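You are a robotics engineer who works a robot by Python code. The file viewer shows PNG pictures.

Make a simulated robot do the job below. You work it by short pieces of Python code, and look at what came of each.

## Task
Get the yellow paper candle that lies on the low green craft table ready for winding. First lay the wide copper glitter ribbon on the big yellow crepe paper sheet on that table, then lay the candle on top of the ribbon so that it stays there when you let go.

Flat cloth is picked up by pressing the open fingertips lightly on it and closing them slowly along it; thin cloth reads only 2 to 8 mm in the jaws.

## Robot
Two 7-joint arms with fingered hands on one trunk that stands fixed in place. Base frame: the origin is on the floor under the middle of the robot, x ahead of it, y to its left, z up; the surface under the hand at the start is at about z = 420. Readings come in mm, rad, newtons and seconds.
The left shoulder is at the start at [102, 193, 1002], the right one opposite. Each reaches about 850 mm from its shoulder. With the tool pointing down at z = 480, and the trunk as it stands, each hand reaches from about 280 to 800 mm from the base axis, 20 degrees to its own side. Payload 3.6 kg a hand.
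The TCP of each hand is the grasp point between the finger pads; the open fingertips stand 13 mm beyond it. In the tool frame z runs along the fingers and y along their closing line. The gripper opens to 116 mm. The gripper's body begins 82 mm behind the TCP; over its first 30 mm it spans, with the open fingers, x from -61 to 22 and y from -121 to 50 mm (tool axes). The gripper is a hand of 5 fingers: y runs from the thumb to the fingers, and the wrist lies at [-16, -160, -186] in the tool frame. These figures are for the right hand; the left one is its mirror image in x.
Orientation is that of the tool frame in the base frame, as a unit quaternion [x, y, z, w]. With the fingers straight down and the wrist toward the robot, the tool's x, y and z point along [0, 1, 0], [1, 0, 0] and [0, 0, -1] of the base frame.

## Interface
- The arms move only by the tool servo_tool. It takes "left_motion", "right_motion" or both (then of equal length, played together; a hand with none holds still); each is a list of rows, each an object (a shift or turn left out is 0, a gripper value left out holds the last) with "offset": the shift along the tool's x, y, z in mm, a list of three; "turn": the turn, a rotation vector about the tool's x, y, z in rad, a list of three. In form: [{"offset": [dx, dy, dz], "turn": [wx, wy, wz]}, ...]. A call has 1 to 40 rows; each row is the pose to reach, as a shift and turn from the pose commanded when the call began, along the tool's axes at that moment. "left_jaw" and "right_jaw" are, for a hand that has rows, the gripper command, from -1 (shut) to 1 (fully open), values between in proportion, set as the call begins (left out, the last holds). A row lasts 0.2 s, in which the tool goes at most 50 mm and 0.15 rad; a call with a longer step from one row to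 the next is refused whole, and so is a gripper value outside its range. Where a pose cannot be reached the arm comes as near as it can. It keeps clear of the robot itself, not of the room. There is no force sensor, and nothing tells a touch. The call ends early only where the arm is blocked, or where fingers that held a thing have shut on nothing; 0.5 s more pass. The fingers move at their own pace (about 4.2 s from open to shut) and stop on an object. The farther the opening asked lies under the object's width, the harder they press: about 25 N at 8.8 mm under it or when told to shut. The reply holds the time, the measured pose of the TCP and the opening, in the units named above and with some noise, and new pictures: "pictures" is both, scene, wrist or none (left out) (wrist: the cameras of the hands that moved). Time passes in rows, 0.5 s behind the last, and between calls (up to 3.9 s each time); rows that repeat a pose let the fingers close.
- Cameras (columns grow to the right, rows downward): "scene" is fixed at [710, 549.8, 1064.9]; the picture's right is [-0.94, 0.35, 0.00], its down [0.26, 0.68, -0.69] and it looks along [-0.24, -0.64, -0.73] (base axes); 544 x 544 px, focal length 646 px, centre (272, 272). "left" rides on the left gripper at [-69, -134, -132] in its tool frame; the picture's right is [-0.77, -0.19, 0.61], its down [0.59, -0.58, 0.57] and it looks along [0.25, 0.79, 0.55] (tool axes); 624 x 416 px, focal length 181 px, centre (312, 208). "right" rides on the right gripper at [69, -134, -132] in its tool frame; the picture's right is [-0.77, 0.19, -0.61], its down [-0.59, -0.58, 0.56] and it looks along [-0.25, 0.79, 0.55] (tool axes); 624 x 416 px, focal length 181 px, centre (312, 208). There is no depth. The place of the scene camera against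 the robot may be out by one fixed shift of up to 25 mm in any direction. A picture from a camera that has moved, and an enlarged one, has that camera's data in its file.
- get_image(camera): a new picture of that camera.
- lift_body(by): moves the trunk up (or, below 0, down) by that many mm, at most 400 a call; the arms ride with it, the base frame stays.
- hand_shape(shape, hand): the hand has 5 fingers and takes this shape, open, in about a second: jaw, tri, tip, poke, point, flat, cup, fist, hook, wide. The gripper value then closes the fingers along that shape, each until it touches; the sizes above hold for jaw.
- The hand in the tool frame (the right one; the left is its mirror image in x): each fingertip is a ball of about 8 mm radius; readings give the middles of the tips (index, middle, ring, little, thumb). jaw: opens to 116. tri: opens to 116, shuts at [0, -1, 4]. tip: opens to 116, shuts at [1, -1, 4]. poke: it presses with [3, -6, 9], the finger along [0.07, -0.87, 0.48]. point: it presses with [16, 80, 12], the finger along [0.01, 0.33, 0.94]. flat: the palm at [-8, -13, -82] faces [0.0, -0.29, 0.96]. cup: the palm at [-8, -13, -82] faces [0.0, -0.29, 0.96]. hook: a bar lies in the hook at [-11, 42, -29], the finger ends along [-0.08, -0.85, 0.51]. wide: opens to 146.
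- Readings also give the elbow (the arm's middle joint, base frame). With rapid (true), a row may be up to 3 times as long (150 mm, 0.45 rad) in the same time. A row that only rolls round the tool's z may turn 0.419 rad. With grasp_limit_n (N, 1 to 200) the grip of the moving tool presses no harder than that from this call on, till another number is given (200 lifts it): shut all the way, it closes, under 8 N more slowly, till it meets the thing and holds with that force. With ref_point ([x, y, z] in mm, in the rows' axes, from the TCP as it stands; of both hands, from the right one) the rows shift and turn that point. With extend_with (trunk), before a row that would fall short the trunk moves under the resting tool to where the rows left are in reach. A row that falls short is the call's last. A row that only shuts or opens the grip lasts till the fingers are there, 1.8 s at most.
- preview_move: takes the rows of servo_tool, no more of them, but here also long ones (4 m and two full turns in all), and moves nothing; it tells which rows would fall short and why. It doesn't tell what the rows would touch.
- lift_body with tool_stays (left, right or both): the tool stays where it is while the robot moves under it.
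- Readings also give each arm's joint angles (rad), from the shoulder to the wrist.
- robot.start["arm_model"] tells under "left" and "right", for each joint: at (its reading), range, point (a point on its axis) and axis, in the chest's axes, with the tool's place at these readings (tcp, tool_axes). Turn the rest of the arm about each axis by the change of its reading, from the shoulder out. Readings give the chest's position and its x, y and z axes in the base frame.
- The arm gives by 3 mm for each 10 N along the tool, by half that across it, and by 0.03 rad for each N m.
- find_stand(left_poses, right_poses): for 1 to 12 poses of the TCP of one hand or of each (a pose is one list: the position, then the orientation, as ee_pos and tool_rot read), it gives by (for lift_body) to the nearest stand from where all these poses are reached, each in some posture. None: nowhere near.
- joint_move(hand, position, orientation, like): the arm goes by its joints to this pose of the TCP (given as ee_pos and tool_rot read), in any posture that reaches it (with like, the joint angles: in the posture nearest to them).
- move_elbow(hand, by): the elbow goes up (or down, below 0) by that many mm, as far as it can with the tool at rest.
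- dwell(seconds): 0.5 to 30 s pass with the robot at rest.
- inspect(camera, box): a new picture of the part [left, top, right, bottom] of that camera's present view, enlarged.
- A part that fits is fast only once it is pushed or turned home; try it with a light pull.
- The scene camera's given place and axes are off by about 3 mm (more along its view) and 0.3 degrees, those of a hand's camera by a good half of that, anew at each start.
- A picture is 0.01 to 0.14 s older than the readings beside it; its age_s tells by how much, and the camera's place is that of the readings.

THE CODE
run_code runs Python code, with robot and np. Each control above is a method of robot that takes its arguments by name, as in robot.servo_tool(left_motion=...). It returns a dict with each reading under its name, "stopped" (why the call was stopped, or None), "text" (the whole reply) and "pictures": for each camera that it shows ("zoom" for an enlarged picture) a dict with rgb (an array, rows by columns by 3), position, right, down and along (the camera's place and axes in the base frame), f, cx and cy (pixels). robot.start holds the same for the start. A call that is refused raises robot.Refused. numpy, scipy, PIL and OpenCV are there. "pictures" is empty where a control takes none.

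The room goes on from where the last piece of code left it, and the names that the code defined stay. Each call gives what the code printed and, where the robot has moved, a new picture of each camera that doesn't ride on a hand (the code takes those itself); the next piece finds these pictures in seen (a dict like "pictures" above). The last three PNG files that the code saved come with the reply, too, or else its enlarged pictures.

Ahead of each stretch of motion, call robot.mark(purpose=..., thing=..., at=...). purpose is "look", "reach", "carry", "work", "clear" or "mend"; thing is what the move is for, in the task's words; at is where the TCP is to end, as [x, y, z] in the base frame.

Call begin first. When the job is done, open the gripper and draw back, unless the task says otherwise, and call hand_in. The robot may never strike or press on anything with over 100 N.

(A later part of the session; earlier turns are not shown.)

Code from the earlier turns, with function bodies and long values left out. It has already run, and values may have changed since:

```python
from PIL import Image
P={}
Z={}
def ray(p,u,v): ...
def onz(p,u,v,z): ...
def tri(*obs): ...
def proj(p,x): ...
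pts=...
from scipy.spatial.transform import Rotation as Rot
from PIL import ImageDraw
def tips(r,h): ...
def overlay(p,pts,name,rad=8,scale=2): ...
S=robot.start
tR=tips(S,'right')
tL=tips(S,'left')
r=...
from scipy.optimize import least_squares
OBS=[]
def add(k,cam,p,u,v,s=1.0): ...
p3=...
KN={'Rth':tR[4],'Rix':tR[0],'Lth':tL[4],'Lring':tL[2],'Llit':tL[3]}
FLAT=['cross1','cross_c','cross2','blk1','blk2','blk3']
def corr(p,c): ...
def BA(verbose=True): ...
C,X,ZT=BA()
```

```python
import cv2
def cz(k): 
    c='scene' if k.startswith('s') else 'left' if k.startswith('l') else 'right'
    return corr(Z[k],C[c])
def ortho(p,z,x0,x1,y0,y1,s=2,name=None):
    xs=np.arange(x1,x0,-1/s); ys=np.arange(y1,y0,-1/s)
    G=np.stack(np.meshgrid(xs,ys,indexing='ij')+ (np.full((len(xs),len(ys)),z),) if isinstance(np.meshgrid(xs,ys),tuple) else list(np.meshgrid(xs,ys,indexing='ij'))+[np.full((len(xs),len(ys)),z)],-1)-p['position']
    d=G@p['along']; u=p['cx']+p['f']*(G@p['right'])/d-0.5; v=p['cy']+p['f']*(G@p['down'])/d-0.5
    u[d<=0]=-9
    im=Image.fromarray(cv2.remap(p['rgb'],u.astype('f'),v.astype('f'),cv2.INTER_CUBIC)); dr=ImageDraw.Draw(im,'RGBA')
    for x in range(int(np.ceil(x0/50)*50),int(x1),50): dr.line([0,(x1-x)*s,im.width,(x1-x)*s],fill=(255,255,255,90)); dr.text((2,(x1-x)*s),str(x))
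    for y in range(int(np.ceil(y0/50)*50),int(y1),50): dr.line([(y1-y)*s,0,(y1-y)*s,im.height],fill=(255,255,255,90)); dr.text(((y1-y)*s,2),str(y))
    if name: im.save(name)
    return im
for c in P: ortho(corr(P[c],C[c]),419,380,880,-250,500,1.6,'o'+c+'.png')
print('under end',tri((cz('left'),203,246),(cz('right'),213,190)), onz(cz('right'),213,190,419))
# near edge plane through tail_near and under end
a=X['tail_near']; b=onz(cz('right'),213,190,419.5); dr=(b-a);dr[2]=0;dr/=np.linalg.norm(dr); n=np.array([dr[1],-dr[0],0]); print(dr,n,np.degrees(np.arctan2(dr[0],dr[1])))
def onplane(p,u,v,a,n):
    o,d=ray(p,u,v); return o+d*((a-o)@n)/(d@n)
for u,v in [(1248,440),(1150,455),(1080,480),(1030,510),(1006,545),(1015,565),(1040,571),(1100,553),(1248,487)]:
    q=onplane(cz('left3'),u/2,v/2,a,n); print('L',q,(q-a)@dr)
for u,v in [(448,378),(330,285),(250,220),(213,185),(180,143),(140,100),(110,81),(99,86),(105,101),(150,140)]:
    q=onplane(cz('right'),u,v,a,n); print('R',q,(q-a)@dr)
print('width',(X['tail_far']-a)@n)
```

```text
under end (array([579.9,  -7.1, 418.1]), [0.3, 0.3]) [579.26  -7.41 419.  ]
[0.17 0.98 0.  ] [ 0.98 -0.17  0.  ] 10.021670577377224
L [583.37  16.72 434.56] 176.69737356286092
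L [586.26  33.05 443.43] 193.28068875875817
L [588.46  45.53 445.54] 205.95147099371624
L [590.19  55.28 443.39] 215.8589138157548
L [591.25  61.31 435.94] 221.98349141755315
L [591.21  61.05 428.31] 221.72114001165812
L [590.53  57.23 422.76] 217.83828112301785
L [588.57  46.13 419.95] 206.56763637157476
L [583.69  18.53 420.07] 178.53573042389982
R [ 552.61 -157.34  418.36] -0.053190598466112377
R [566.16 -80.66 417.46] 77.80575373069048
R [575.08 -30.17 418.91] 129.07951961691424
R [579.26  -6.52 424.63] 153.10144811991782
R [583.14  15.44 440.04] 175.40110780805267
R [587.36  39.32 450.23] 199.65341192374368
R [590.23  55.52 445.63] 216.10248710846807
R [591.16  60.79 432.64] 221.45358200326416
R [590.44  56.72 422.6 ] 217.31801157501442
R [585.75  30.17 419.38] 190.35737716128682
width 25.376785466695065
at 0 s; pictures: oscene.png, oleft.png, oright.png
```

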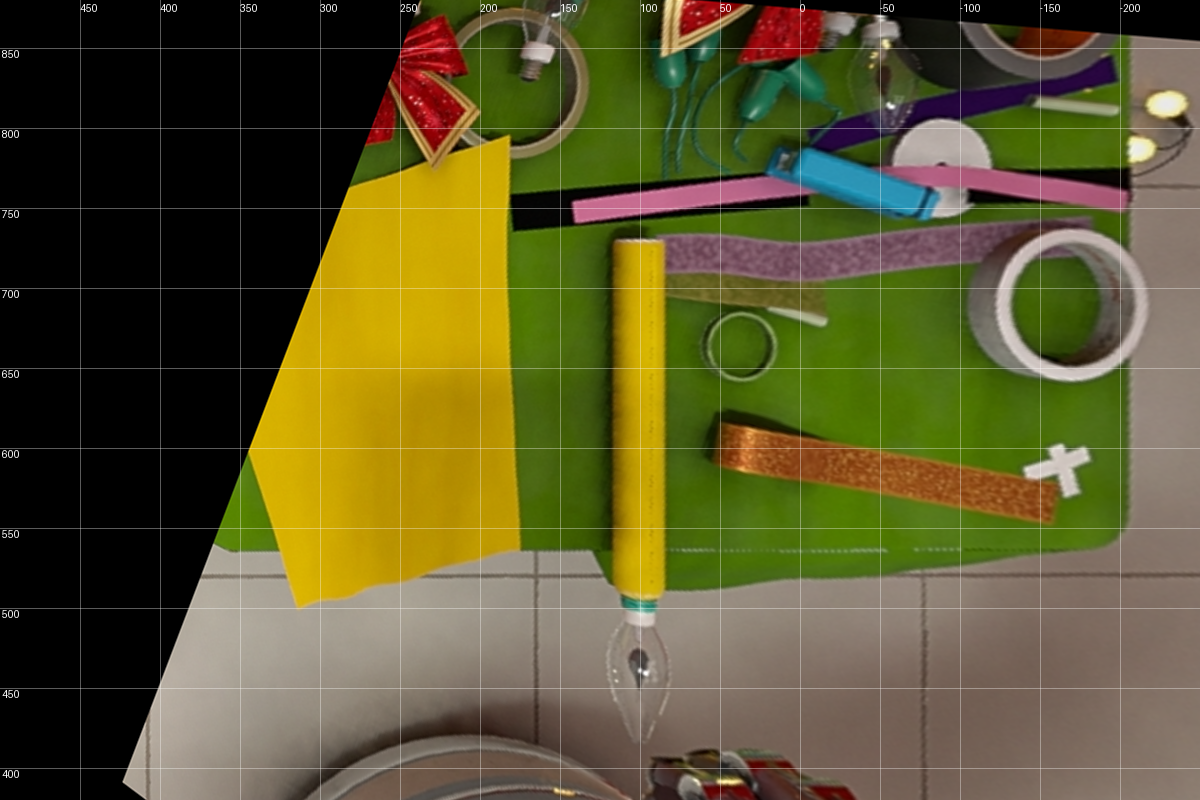

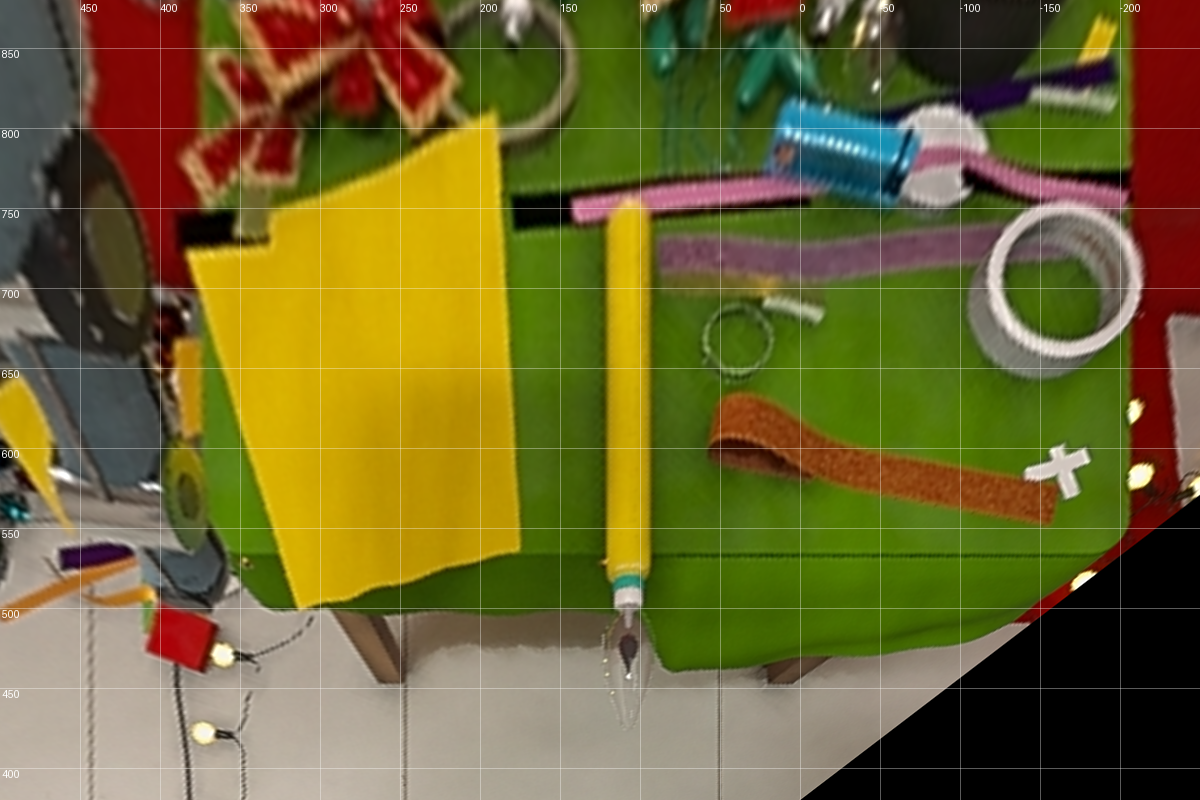

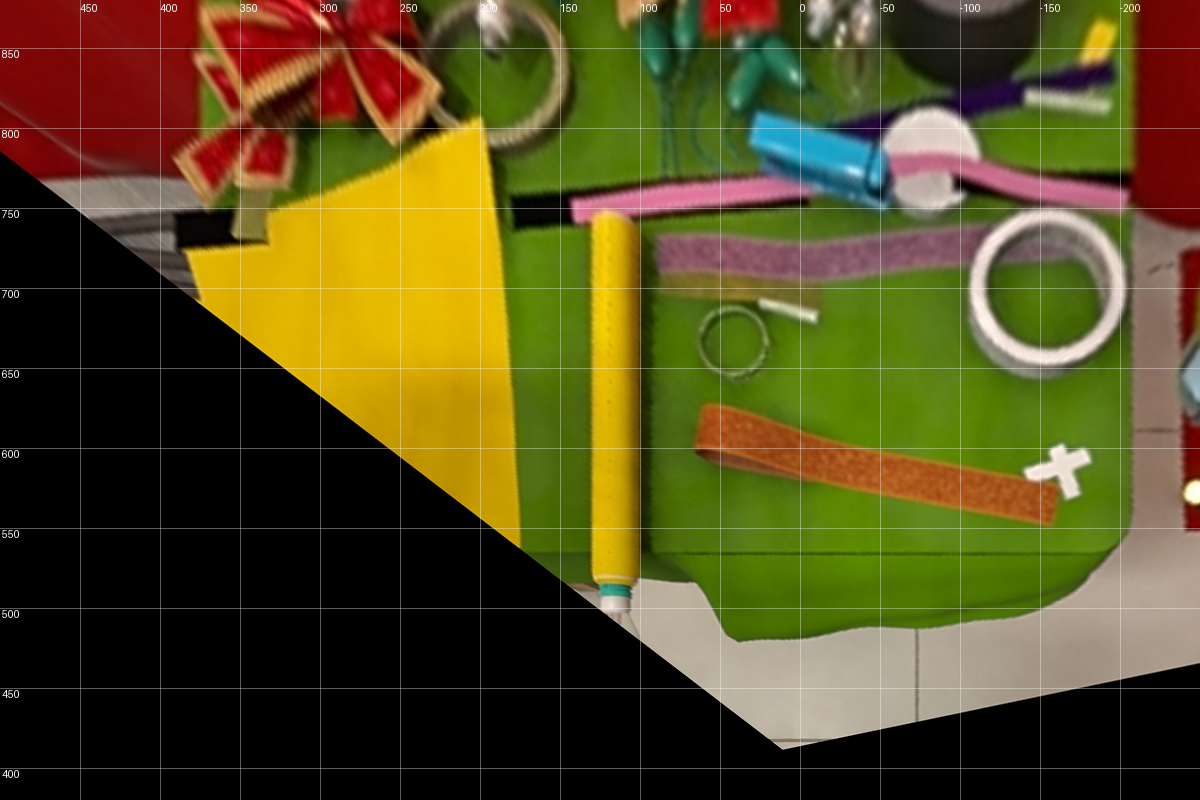

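```python
for c,b in [('scene',[80,394,230,544]),('left',[290,185,425,275]),('right',[0,80,170,193])]:
    r=robot.inspect(camera=c,box=b)
    p=r['pictures']['zoom']; Z[c+'4']=p
    im=Image.fromarray(p['rgb']); im.resize((im.width*2,im.height*2),Image.LANCZOS).save('z'+c+'.png')
R0=Rot.from_matrix(np.array([[0,1,0],[1,0,0],[0,0,-1]]).T)
def Ry(yaw): return Rot.from_euler('z',yaw,degrees=True)*R0
def pose(p,yaw): return list(map(float,p))+list(Ry(yaw).as_quat())
for name,ps in {'rib grasp':[pose([600,35,434],-10)],'rib place':[pose([712,315,434],-55)],'cand':[pose([600,110,434],-90)],'cand place':[pose([600,245,434],-90)],
  'A':[pose([575,297,434],55)]}.items():
    print(name,robot.find_stand(left_poses=ps)['text'])
for name,ps in {'rib grasp':[pose([600,35,434],-10)],'cand':[pose([600,110,434],90)],'cand place':[pose([600,245,434],90)],'A':[pose([575,297,434],55)]}.items():
    print('R',name,robot.find_stand(right_poses=ps)['text'])
```

```text
rib grasp by: -100.0
rib place by: None
cand by: -100.0
cand place by: None
A by: -100.0
R rib grasp by: -100.0
R cand by: -100.0
R cand place by: None
R A by: -100.0
at 0 s; pictures: scene, zscene.png, zleft.png, zright.png
```

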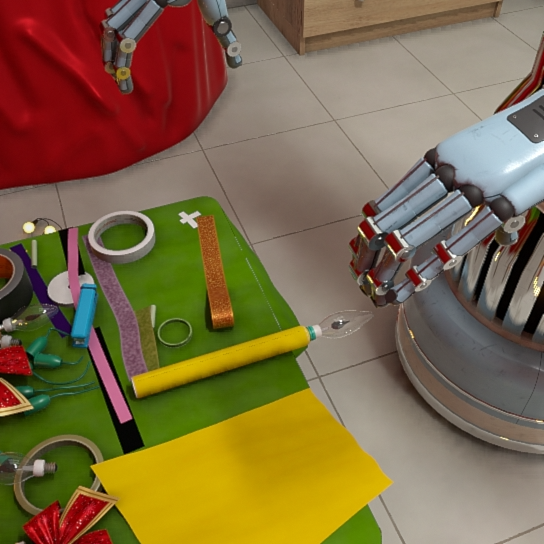

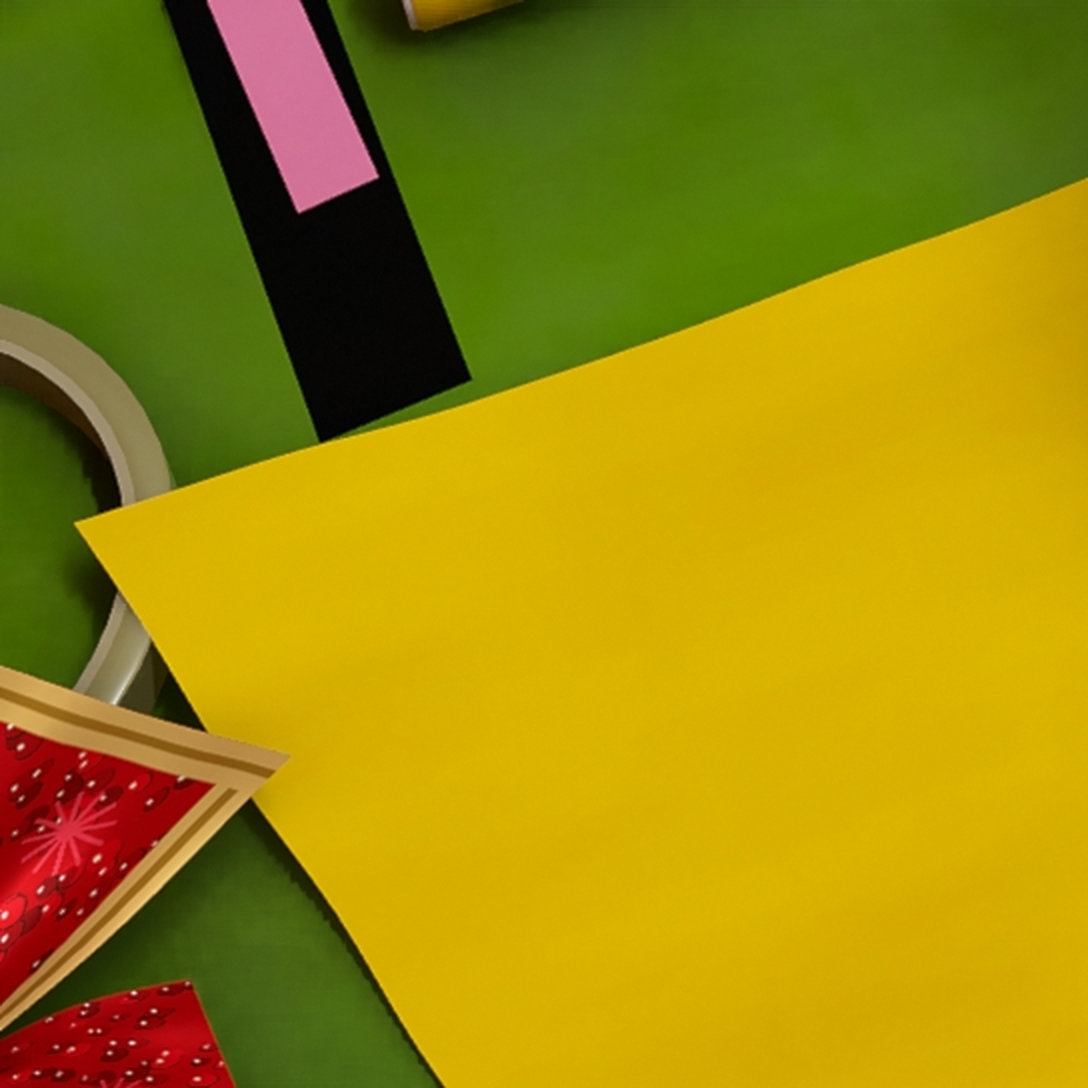

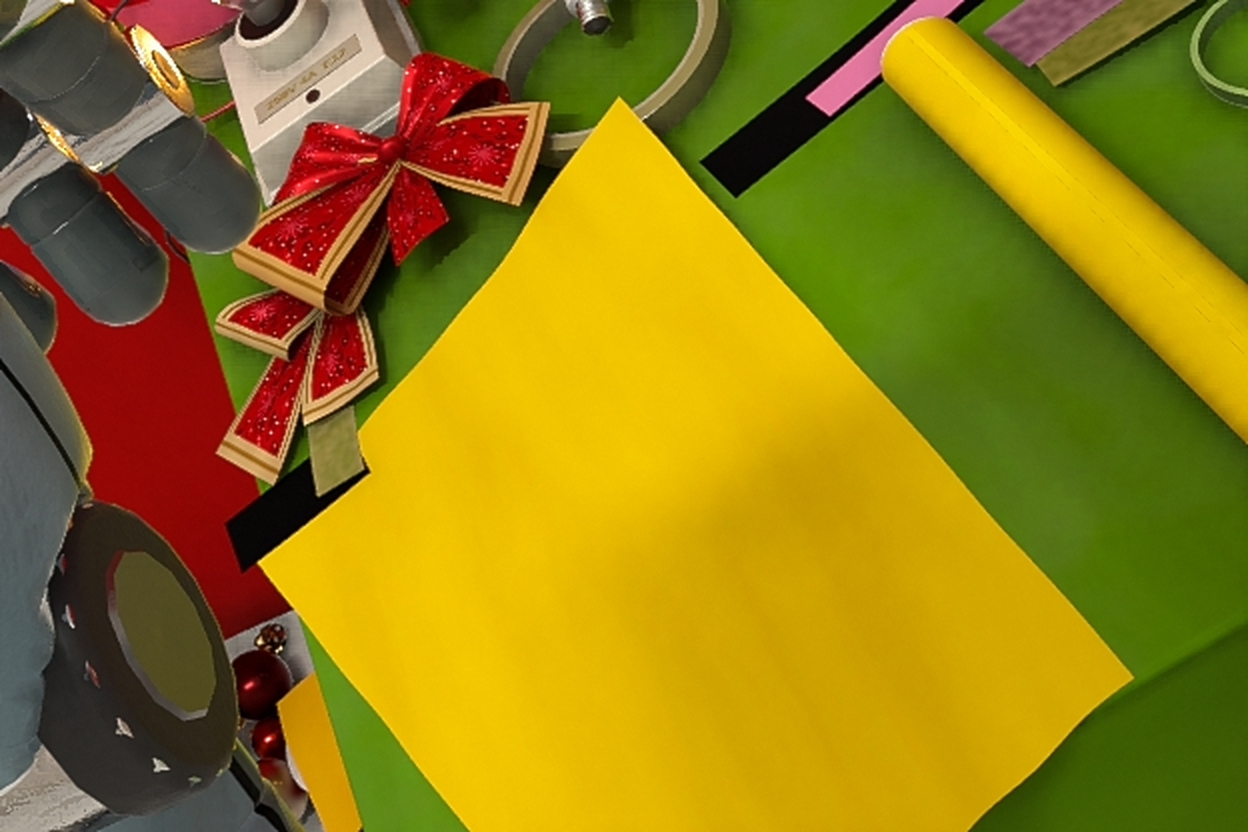

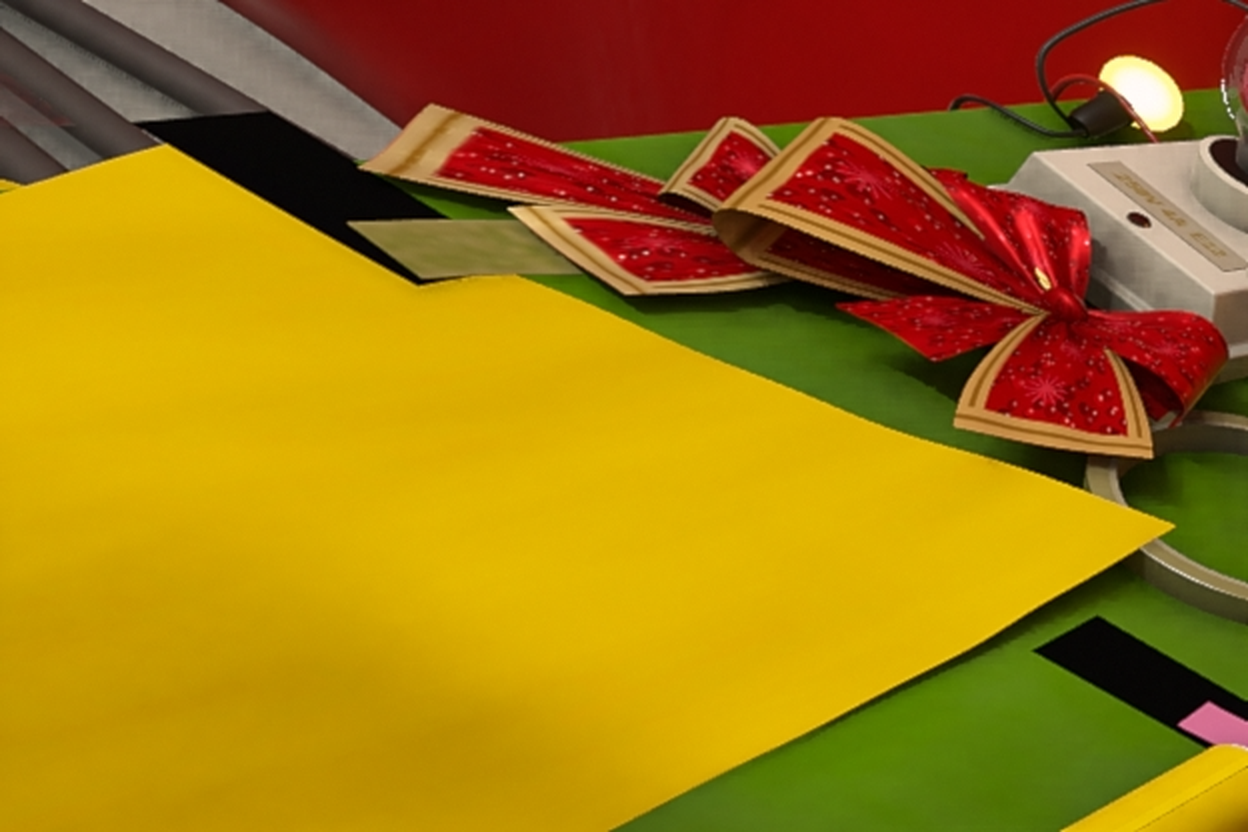

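```python
def ymask(p):
    h=cv2.cvtColor(p['rgb'],cv2.COLOR_RGB2HSV); return ((h[...,0]>17)&(h[...,0]<31)&(h[...,1]>200)&(h[...,2]>140)).astype('u1')
def contour(p):
    cs,_=cv2.findContours(ymask(p),cv2.RETR_EXTERNAL,cv2.CHAIN_APPROX_NONE); c=max(cs,key=cv2.contourArea)[:,0]
    H,W=p['rgb'].shape[:2]; c=c[(c[:,0]>0)&(c[:,0]<W-1)&(c[:,1]>0)&(c[:,1]<H-1)]; return c+0.5
cs={k:contour(Z[k]) for k in['scene4','left4','right4']}
zs=np.arange(414,440,1.)
W={k:[np.array([onz(cz(k),u,v,z) for u,v in cs[k]]) for z in zs] for k in cs}
for x in [660,680,700,720,740,760,780]:
    d=[]
    for i in range(len(zs)):
        g=lambda k:(lambda w:w[(abs(w[:,0]-x)<3)&(w[:,1]<205),1].mean())(W[k][i]); d.append(g('right4')-g('scene4'))
    print('right edge x',x,np.interp(0,-np.array(d),zs).round(1))
for y in [210,250,260,270,280]:
    d=[]
    for i in range(len(zs)):
        g=lambda k:(lambda w:w[(abs(w[:,1]-y)<3)&(w[:,0]>740),0].mean())(W[k][i]); d.append(g('left4')-g('scene4'))
    print('far edge y',y,np.interp(0,-np.array(d),zs).round(1))
print(tri((cz('left4'),258/2,565/2),(cz('right4'),168/2,144/2)),tri((cz('left4'),370/2,471/2),(cz('right4'),419/2,286/2)))
# candle widths
def cylw(p,a,b,y=109.5,z=432):
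    o,d1=ray(p,*a);o,d2=ray(p,*b); out=[]
    for d in(d1,d2):
        n=np.cross(d,[1,0,0]);n/=np.linalg.norm(n); out.append((np.array([0,y,z])-o)@n)
    return np.round(out,1),onz(p,*a,432)[0].round(1)
print(cylw(cz('scene3'),(700/2,425/2),(700/2,564/2)),cylw(cz('left3'),(800/2,603/2),(700/2,686/2)),cylw(cz('right3'),(200/2,433/2),(250/2,531/2)))
print('bulb',cylw(cz('scene2'),(445,203),(450,256)),cylw(cz('left2'),(425,279),(375,328)))
for x in [560,575,590]:
  for y in [220,250]:
    for yaw in [-90,-75]:
        print(x,y,yaw,robot.find_stand(left_poses=[pose([x,y,434],yaw)])['text'])
```

```text
right edge x 660 419.5
right edge x 680 420.2
right edge x 700 421.0
right edge x 720 422.0
right edge x 740 424.8
right edge x 760 428.3
right edge x 780 439.0
far edge y 210 430.5
far edge y 250 423.7
far edge y 260 422.3
far edge y 270 421.5
far edge y 280 421.2
(array([723.8, 384.6, 417.5]), [0.6, 0.6]) (array([727.4, 331.9, 419.7]), [0.0, 0.0])
(array([-12.5,  13.2]), np.float64(663.7)) (array([-12.8,  14.2]), np.float64(608.9)) (array([ 13.3, -13.7]), np.float64(657.1))
bulb (array([-15.4,  16.9]), np.float64(458.0)) (array([-16. ,  18.6]), np.float64(467.2))
560 220 -90 by: -100.0
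560 220 -75 by: -100.0
560 250 -90 by: -100.0
560 250 -75 by: -100.0
575 220 -90 by: -100.0
575 220 -75 by: -100.0
575 250 -90 by: -100.0
575 250 -75 by: -100.0
590 220 -90 by: None
590 220 -75 by: -100.0
590 250 -90 by: None
590 250 -75 by: -100.0
at 0 s; pictures: scene
```

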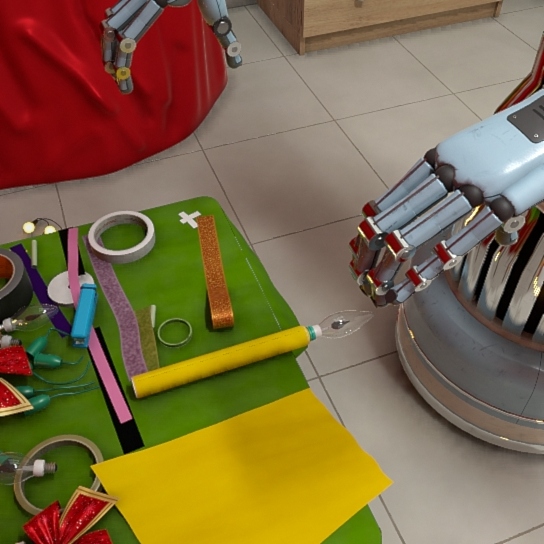

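```python
def row(p0,Rr0,p,R):
    return {'offset':[float(v) for v in Rr0.inv().apply(np.array(p,float)-p0)],'turn':[float(v) for v in (Rr0.inv()*R).as_rotvec()]}
pL=np.array(S['left_ee_pos']);RL=Rot.from_quat(S['left_tool_rot'])
for p,yaw in [([600,42,447],-10),([690,342,447],-43),([690,342,490],-43),([600,110,435],-90),([600,245,435],-75),([600,245,435],-90)]:
    r=robot.preview_move(left_motion=[row(pL,RL,p,Ry(yaw))]); print(p,yaw,r['text'],'\n',robot.find_stand(left_poses=[pose(p,yaw)])['text'],'\n')
```

```text
[600, 42, 447] -10 every row is in reach
left fingertips at the last pose, as now bent (base frame): [[663.0, 22.0, 441.0], [667.0, 40.0, 441.0], [670.0, 58.0, 446.0], [673.0, 74.0, 466.0], [534.0, 53.0, 442.0]] 
 by: -100.0 

[690, 342, 447] -43 left hand would fall short: row 1 (row 1: the arm is stretched; short by 43.0 mm and 0.087 rad; the last pose is in reach with the trunk moved by -150.0 mm; with extend_with the robot looks for a place from which the rows are in reach)
left fingertips at the last pose, as now bent (base frame): [[732.0, 290.0, 441.0], [745.0, 304.0, 441.0], [757.0, 318.0, 446.0], [768.0, 329.0, 466.0], [640.0, 388.0, 442.0]] 
 by: None 

[690, 342, 490] -43 left hand would fall short: row 1 (row 1: the arm is stretched; short by 23.0 mm and 0.052 rad; the last pose is in reach with the trunk moved by -100.0 mm; with extend_with the robot looks for a place from which the rows are in reach)
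left fingertips at the last pose, as now bent (base frame): [[732.0, 290.0, 484.0], [745.0, 304.0, 484.0], [757.0, 318.0, 489.0], [768.0, 329.0, 509.0], [640.0, 388.0, 485.0]] 
 by: -100.0 

[600, 110, 435] -90 left hand would fall short: row 1 (row 1: the arm is stretched; short by 23.0 mm and 0.105 rad; the last pose is in reach with the trunk moved by -100.0 mm; with extend_with the robot looks for a place from which the rows are in reach)
left fingertips at the last pose, as now bent (base frame): [[591.0, 44.0, 429.0], [610.0, 44.0, 429.0], [628.0, 44.0, 434.0], [644.0, 44.0, 454.0], [600.0, 177.0, 430.0]] 
 by: -100.0 

[600, 245, 435] -75 left hand would fall short: row 1 (row 1: the arm is stretched; short by 21.0 mm and 0.087 rad; the last pose is in reach with the trunk moved by -100.0 mm; with extend_with the robot looks for a place from which the rows are in reach)
left fingertips at the last pose, as now bent (base frame): [[608.0, 179.0, 429.0], [626.0, 184.0, 429.0], [644.0, 188.0, 434.0], [659.0, 193.0, 454.0], [582.0, 309.0, 430.0]] 
 by: -100.0 

[600, 245, 435] -90 left hand would fall short: row 1 (row 1: the arm is stretched; short by 41.0 mm and 0.209 rad; the last pose is in reach with the trunk moved by -150.0 mm; with extend_with the robot looks for a place from which the rows are in reach)
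left fingertips at the last pose, as now bent (base frame): [[591.0, 179.0, 429.0], [610.0, 179.0, 429.0], [628.0, 179.0, 434.0], [644.0, 179.0, 454.0], [599.0, 312.0, 430.0]] 
 by: None
at 0 s; pictures: scene
```

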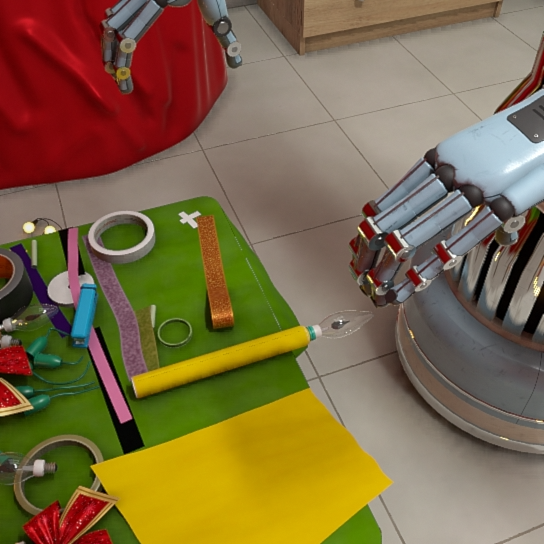

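```python
pR=np.array(S['right_ee_pos']);RR=Rot.from_quat(S['right_tool_rot'])
print(robot.preview_move(right_motion=[row(pR,RR,pR+[0,0,d],RR) for d in (40,80,120,150,180)])['text'])
print(onz(P['scene'],200,130,0),onz(P['scene'],228,70,0))
for c,b in [('scene',[180,260,270,350]),('left',[425,160,529,229]),('right',[115,220,219,289])]:
    r=robot.inspect(camera=c,box=b)
    p=r['pictures']['zoom']; Z[c+'5']=p
    im=Image.fromarray(p['rgb']); im.resize((im.width*2,im.height*2),Image.LANCZOS).save('z'+c+'.png')
```

```text
every row is in reach
right fingertips at the last pose, as now bent (base frame): [[649.0, -120.0, 857.0], [649.0, -139.0, 857.0], [649.0, -157.0, 862.0], [649.0, -173.0, 882.0], [516.0, -129.0, 858.0]]
[ 353.84 -983.43    0.  ] [  176.13 -1273.36     0.  ]
at 0 s; pictures: scene, zscene.png, zleft.png, zright.png
```

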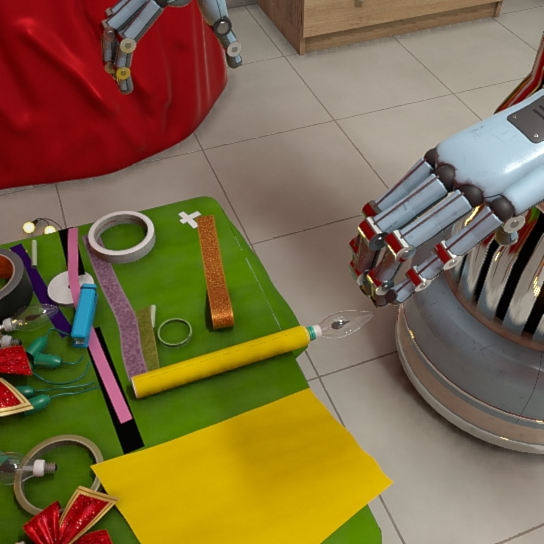

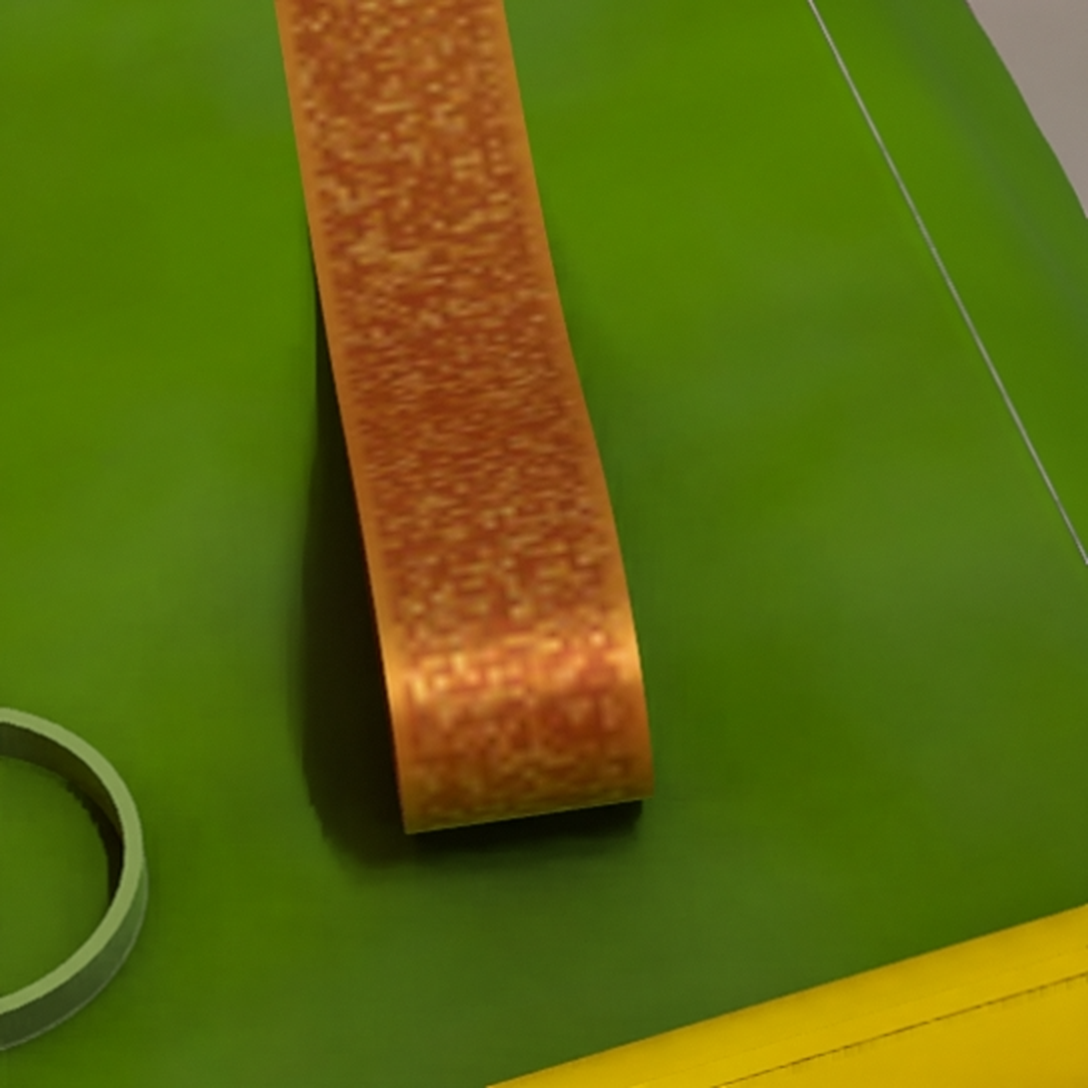

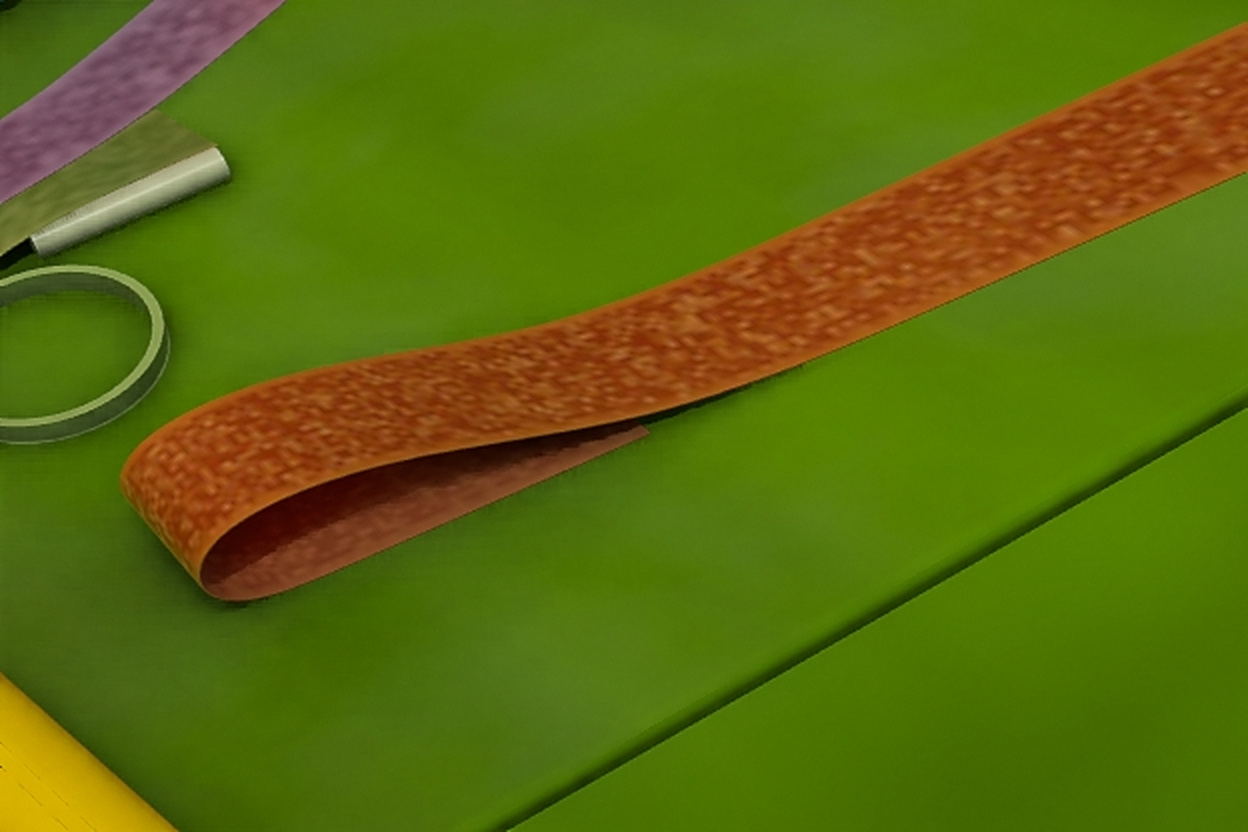

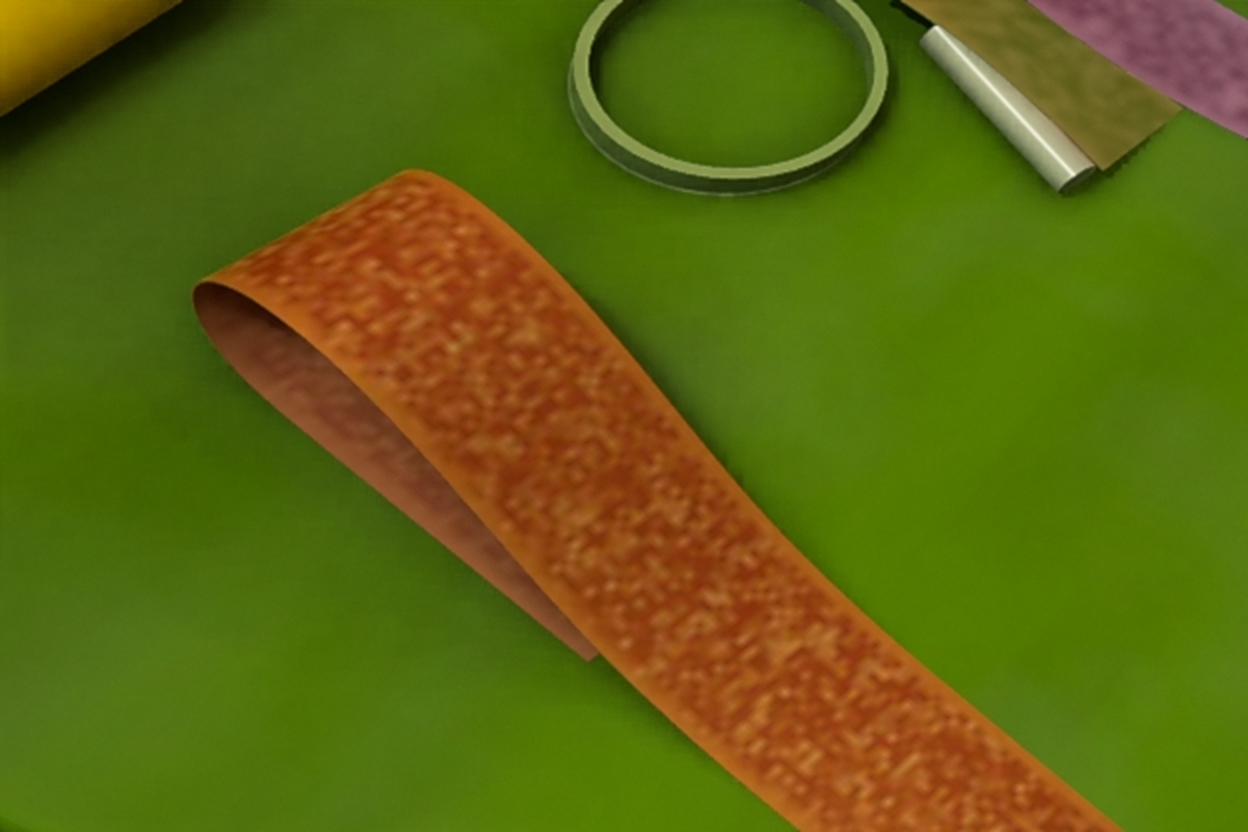

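```python
add('under','left',Z['left5'],649/2,434/2,1);add('under','right',Z['right5'],590/2,662/2,1)
from scipy.interpolate import PchipInterpolator
ST={}
def jaw(w): return w/58-1
def path(wps,speed=32,wspeed=0.11,nmin=2,hold=0):
    p0,Rr0=ST['p'],ST['R']
    K=np.array([np.zeros(6)]+[np.r_[np.array(p,float)-p0,(Rr0.inv()*R).as_rotvec()] for p,R in wps])
    d=np.diff(K,axis=0); t=np.r_[0,np.cumsum(np.maximum(np.maximum(np.linalg.norm(d[:,:3],axis=1)/speed,np.linalg.norm(d[:,3:],axis=1)/wspeed),1e-3))]
    n=max(nmin,int(np.ceil(t[-1]*1.3))); u=np.arange(1,n+1)/n; u=0.3*u+0.7*(3*u**2-2*u**3)
    Q=PchipInterpolator(t,K)(u*t[-1])
    rows=[{'offset':Rr0.inv().apply(q[:3]).tolist(),'turn':q[3:].tolist()} for q in Q]
    return rows+[rows[-1]]*hold
def show(r):
    R=Rot.from_quat(r['left_tool_rot'])
    print('t',r['time_s'],'stopped',r['stopped'],'pos',r['left_ee_pos'],'ypr',(R*R0.inv()).as_euler('ZYX',degrees=True),'w',r['left_width'])
    print(' tips',r['left_fingertips'],'q',r['left_joint angles'],'elbow',r['left_elbow'],'chest',r['chest position'])
def go(wps,w=None,speed=32,wspeed=0.11,nmin=2,hold=0,**kw):
    rows=path(wps,speed,wspeed,nmin,hold)
    if w is not None: kw['left_jaw']=jaw(w)
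    r=robot.servo_tool(left_motion=rows,**kw); ST['r']=r; show(r)
    if r['stopped']: ST['p']=np.array(r['left_ee_pos']);ST['R']=Rot.from_quat(r['left_tool_rot']);print(r['text'])
    else: ST['p']=np.array(wps[-1][0],float);ST['R']=wps[-1][1]
    return r
robot.mark(purpose='reach',thing='wide copper glitter ribbon',at=[600,39,447])
r=robot.lift_body(by=-160,tool_stays='right'); print(r['text'])
ST['p']=np.array(r['left_ee_pos']);ST['R']=Rot.from_quat(r['left_tool_rot'])
wps=[([600,39,490],Ry(-10))]
pv=robot.preview_move(left_motion=path(wps))['text'];print(pv)
if not r['stopped'] and pv.startswith('every') and r['right_ee_pos'][2]>650:
    r=go(wps,w=46,pictures='wrist')
    P['left_b']=r['pictures']['left']; overlay(corr(P['left_b'],C['left']),tips(r,'left'),'a.png')
```

```text
time_s: 2.7
left_ee_pos: [453.4, 251.7, 489.6]
left_tool_rot: [0.704, 0.705, -0.064, -0.063]
left_width: 116.0
left_shape: jaw
left_fingertips: [[-8.9, 65.5, 4.7], [10.2, 65.5, 4.8], [28.4, 66.0, 0.3], [43.6, 65.8, -19.4], [0.0, -67.1, 4.1]]
left_joint angles: [0.023, 0.642, 0.106, 2.51, 0.367, -1.337, 0.464]
left_elbow: [71.2, 380.4, 621.4]
right_ee_pos: [583.3, -128.8, 683.2]
right_tool_rot: [0.707, 0.707, 0.0, 0.0]
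right_width: 116.0
right_shape: jaw
right_fingertips: [[8.8, 66.8, 5.3], [-10.1, 66.0, 5.0], [-27.6, 65.2, 0.0], [-45.0, 65.8, -20.4], [-0.2, -66.9, 3.9]]
right_joint angles: [1.037, 0.726, -0.232, 2.489, 0.431, -2.011, 0.86]
right_elbow: [369.1, -345.6, 664.5]
right hand out of reach, approached as far as the arm can: row 1
trunk travel left (down, up): [-59.0, 703.0]
chest position: [141.2, -0.5, 866.7]
chest axes: [[0.8828, 0.0, -0.4697], [0.0, 1.0, -0.0001], [0.4697, 0.0001, 0.8828]]
the left hand was carried 13.0 mm aside
every row is in reach
left fingertips at the last pose, as now bent (base frame): [[661.0, 18.0, 482.0], [665.0, 37.0, 482.0], [668.0, 55.0, 487.0], [671.0, 70.0, 507.0], [532.0, 50.0, 484.0]]
t 5.2 stopped None pos [599.3, 37.9, 488.4] ypr [-10.14   0.48  -0.04] w 45.9
 tips [[-8.9, 29.9, 5.4], [10.5, 30.1, 3.8], [27.4, 32.6, 0.1], [43.7, 33.1, -16.3], [0.4, -32.0, 5.2]] q [0.628, 0.311, -0.405, 2.114, -0.07, -1.358, 0.496] elbow [246.4, 253.6, 555.1] chest [141.4, -0.7, 866.7]
at 5 s; pictures: scene, a.png
```

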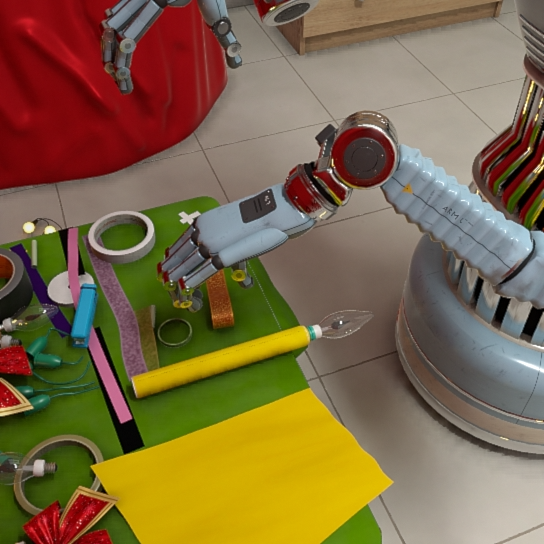

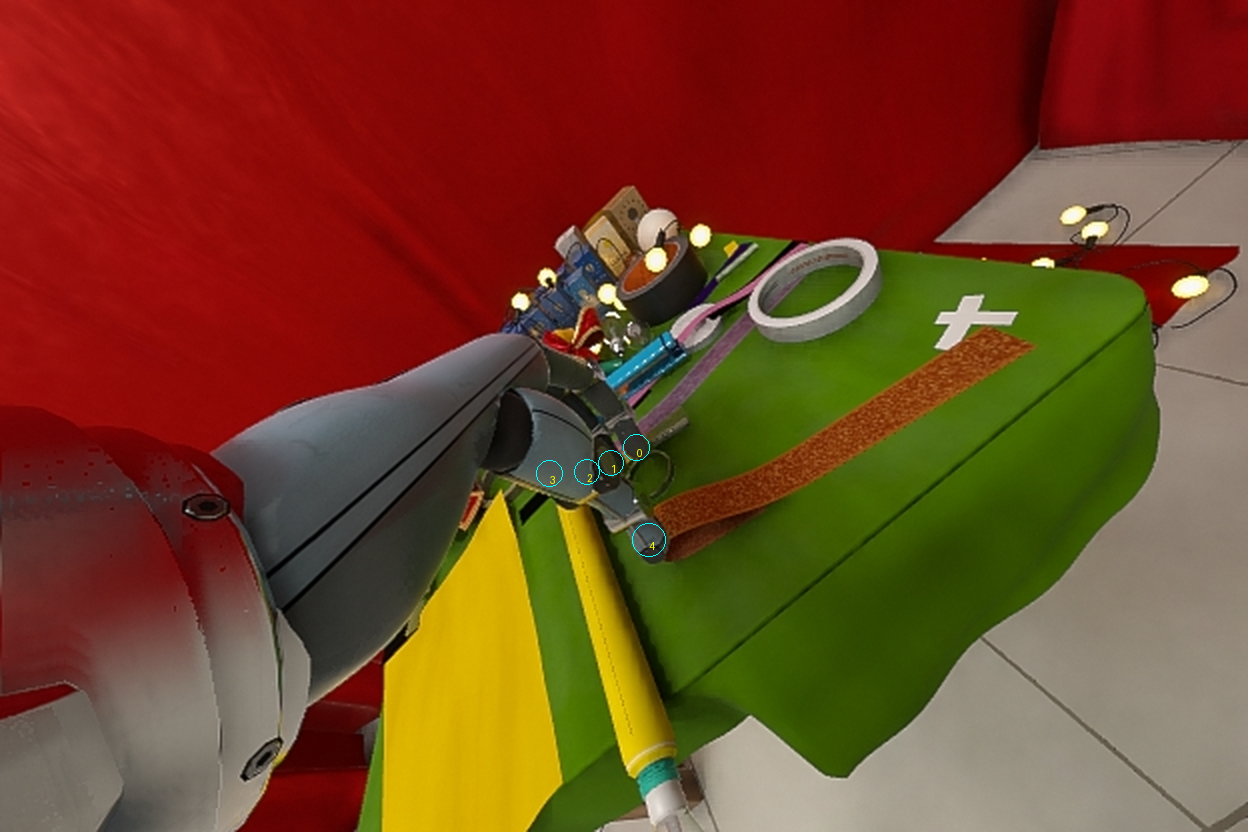

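```python
def zoom(c,b,key,name,pts_=None,rad=8):
    p=robot.inspect(camera=c,box=b)['pictures']['zoom']; Z[key]=p
    overlay(corr(p,C[c]),[] if pts_ is None else pts_,name,rad)
tb=tips(ST['r'],'left')
zoom('left',[290,200,410,290],'left6','a.png',tb)
zoom('left',[440,130,544,199],'left7','b.png')
zoom('scene',[145,235,265,355],'scene6','c.png',tb)
```

```text
at 5 s; pictures: a.png, b.png, c.png
```

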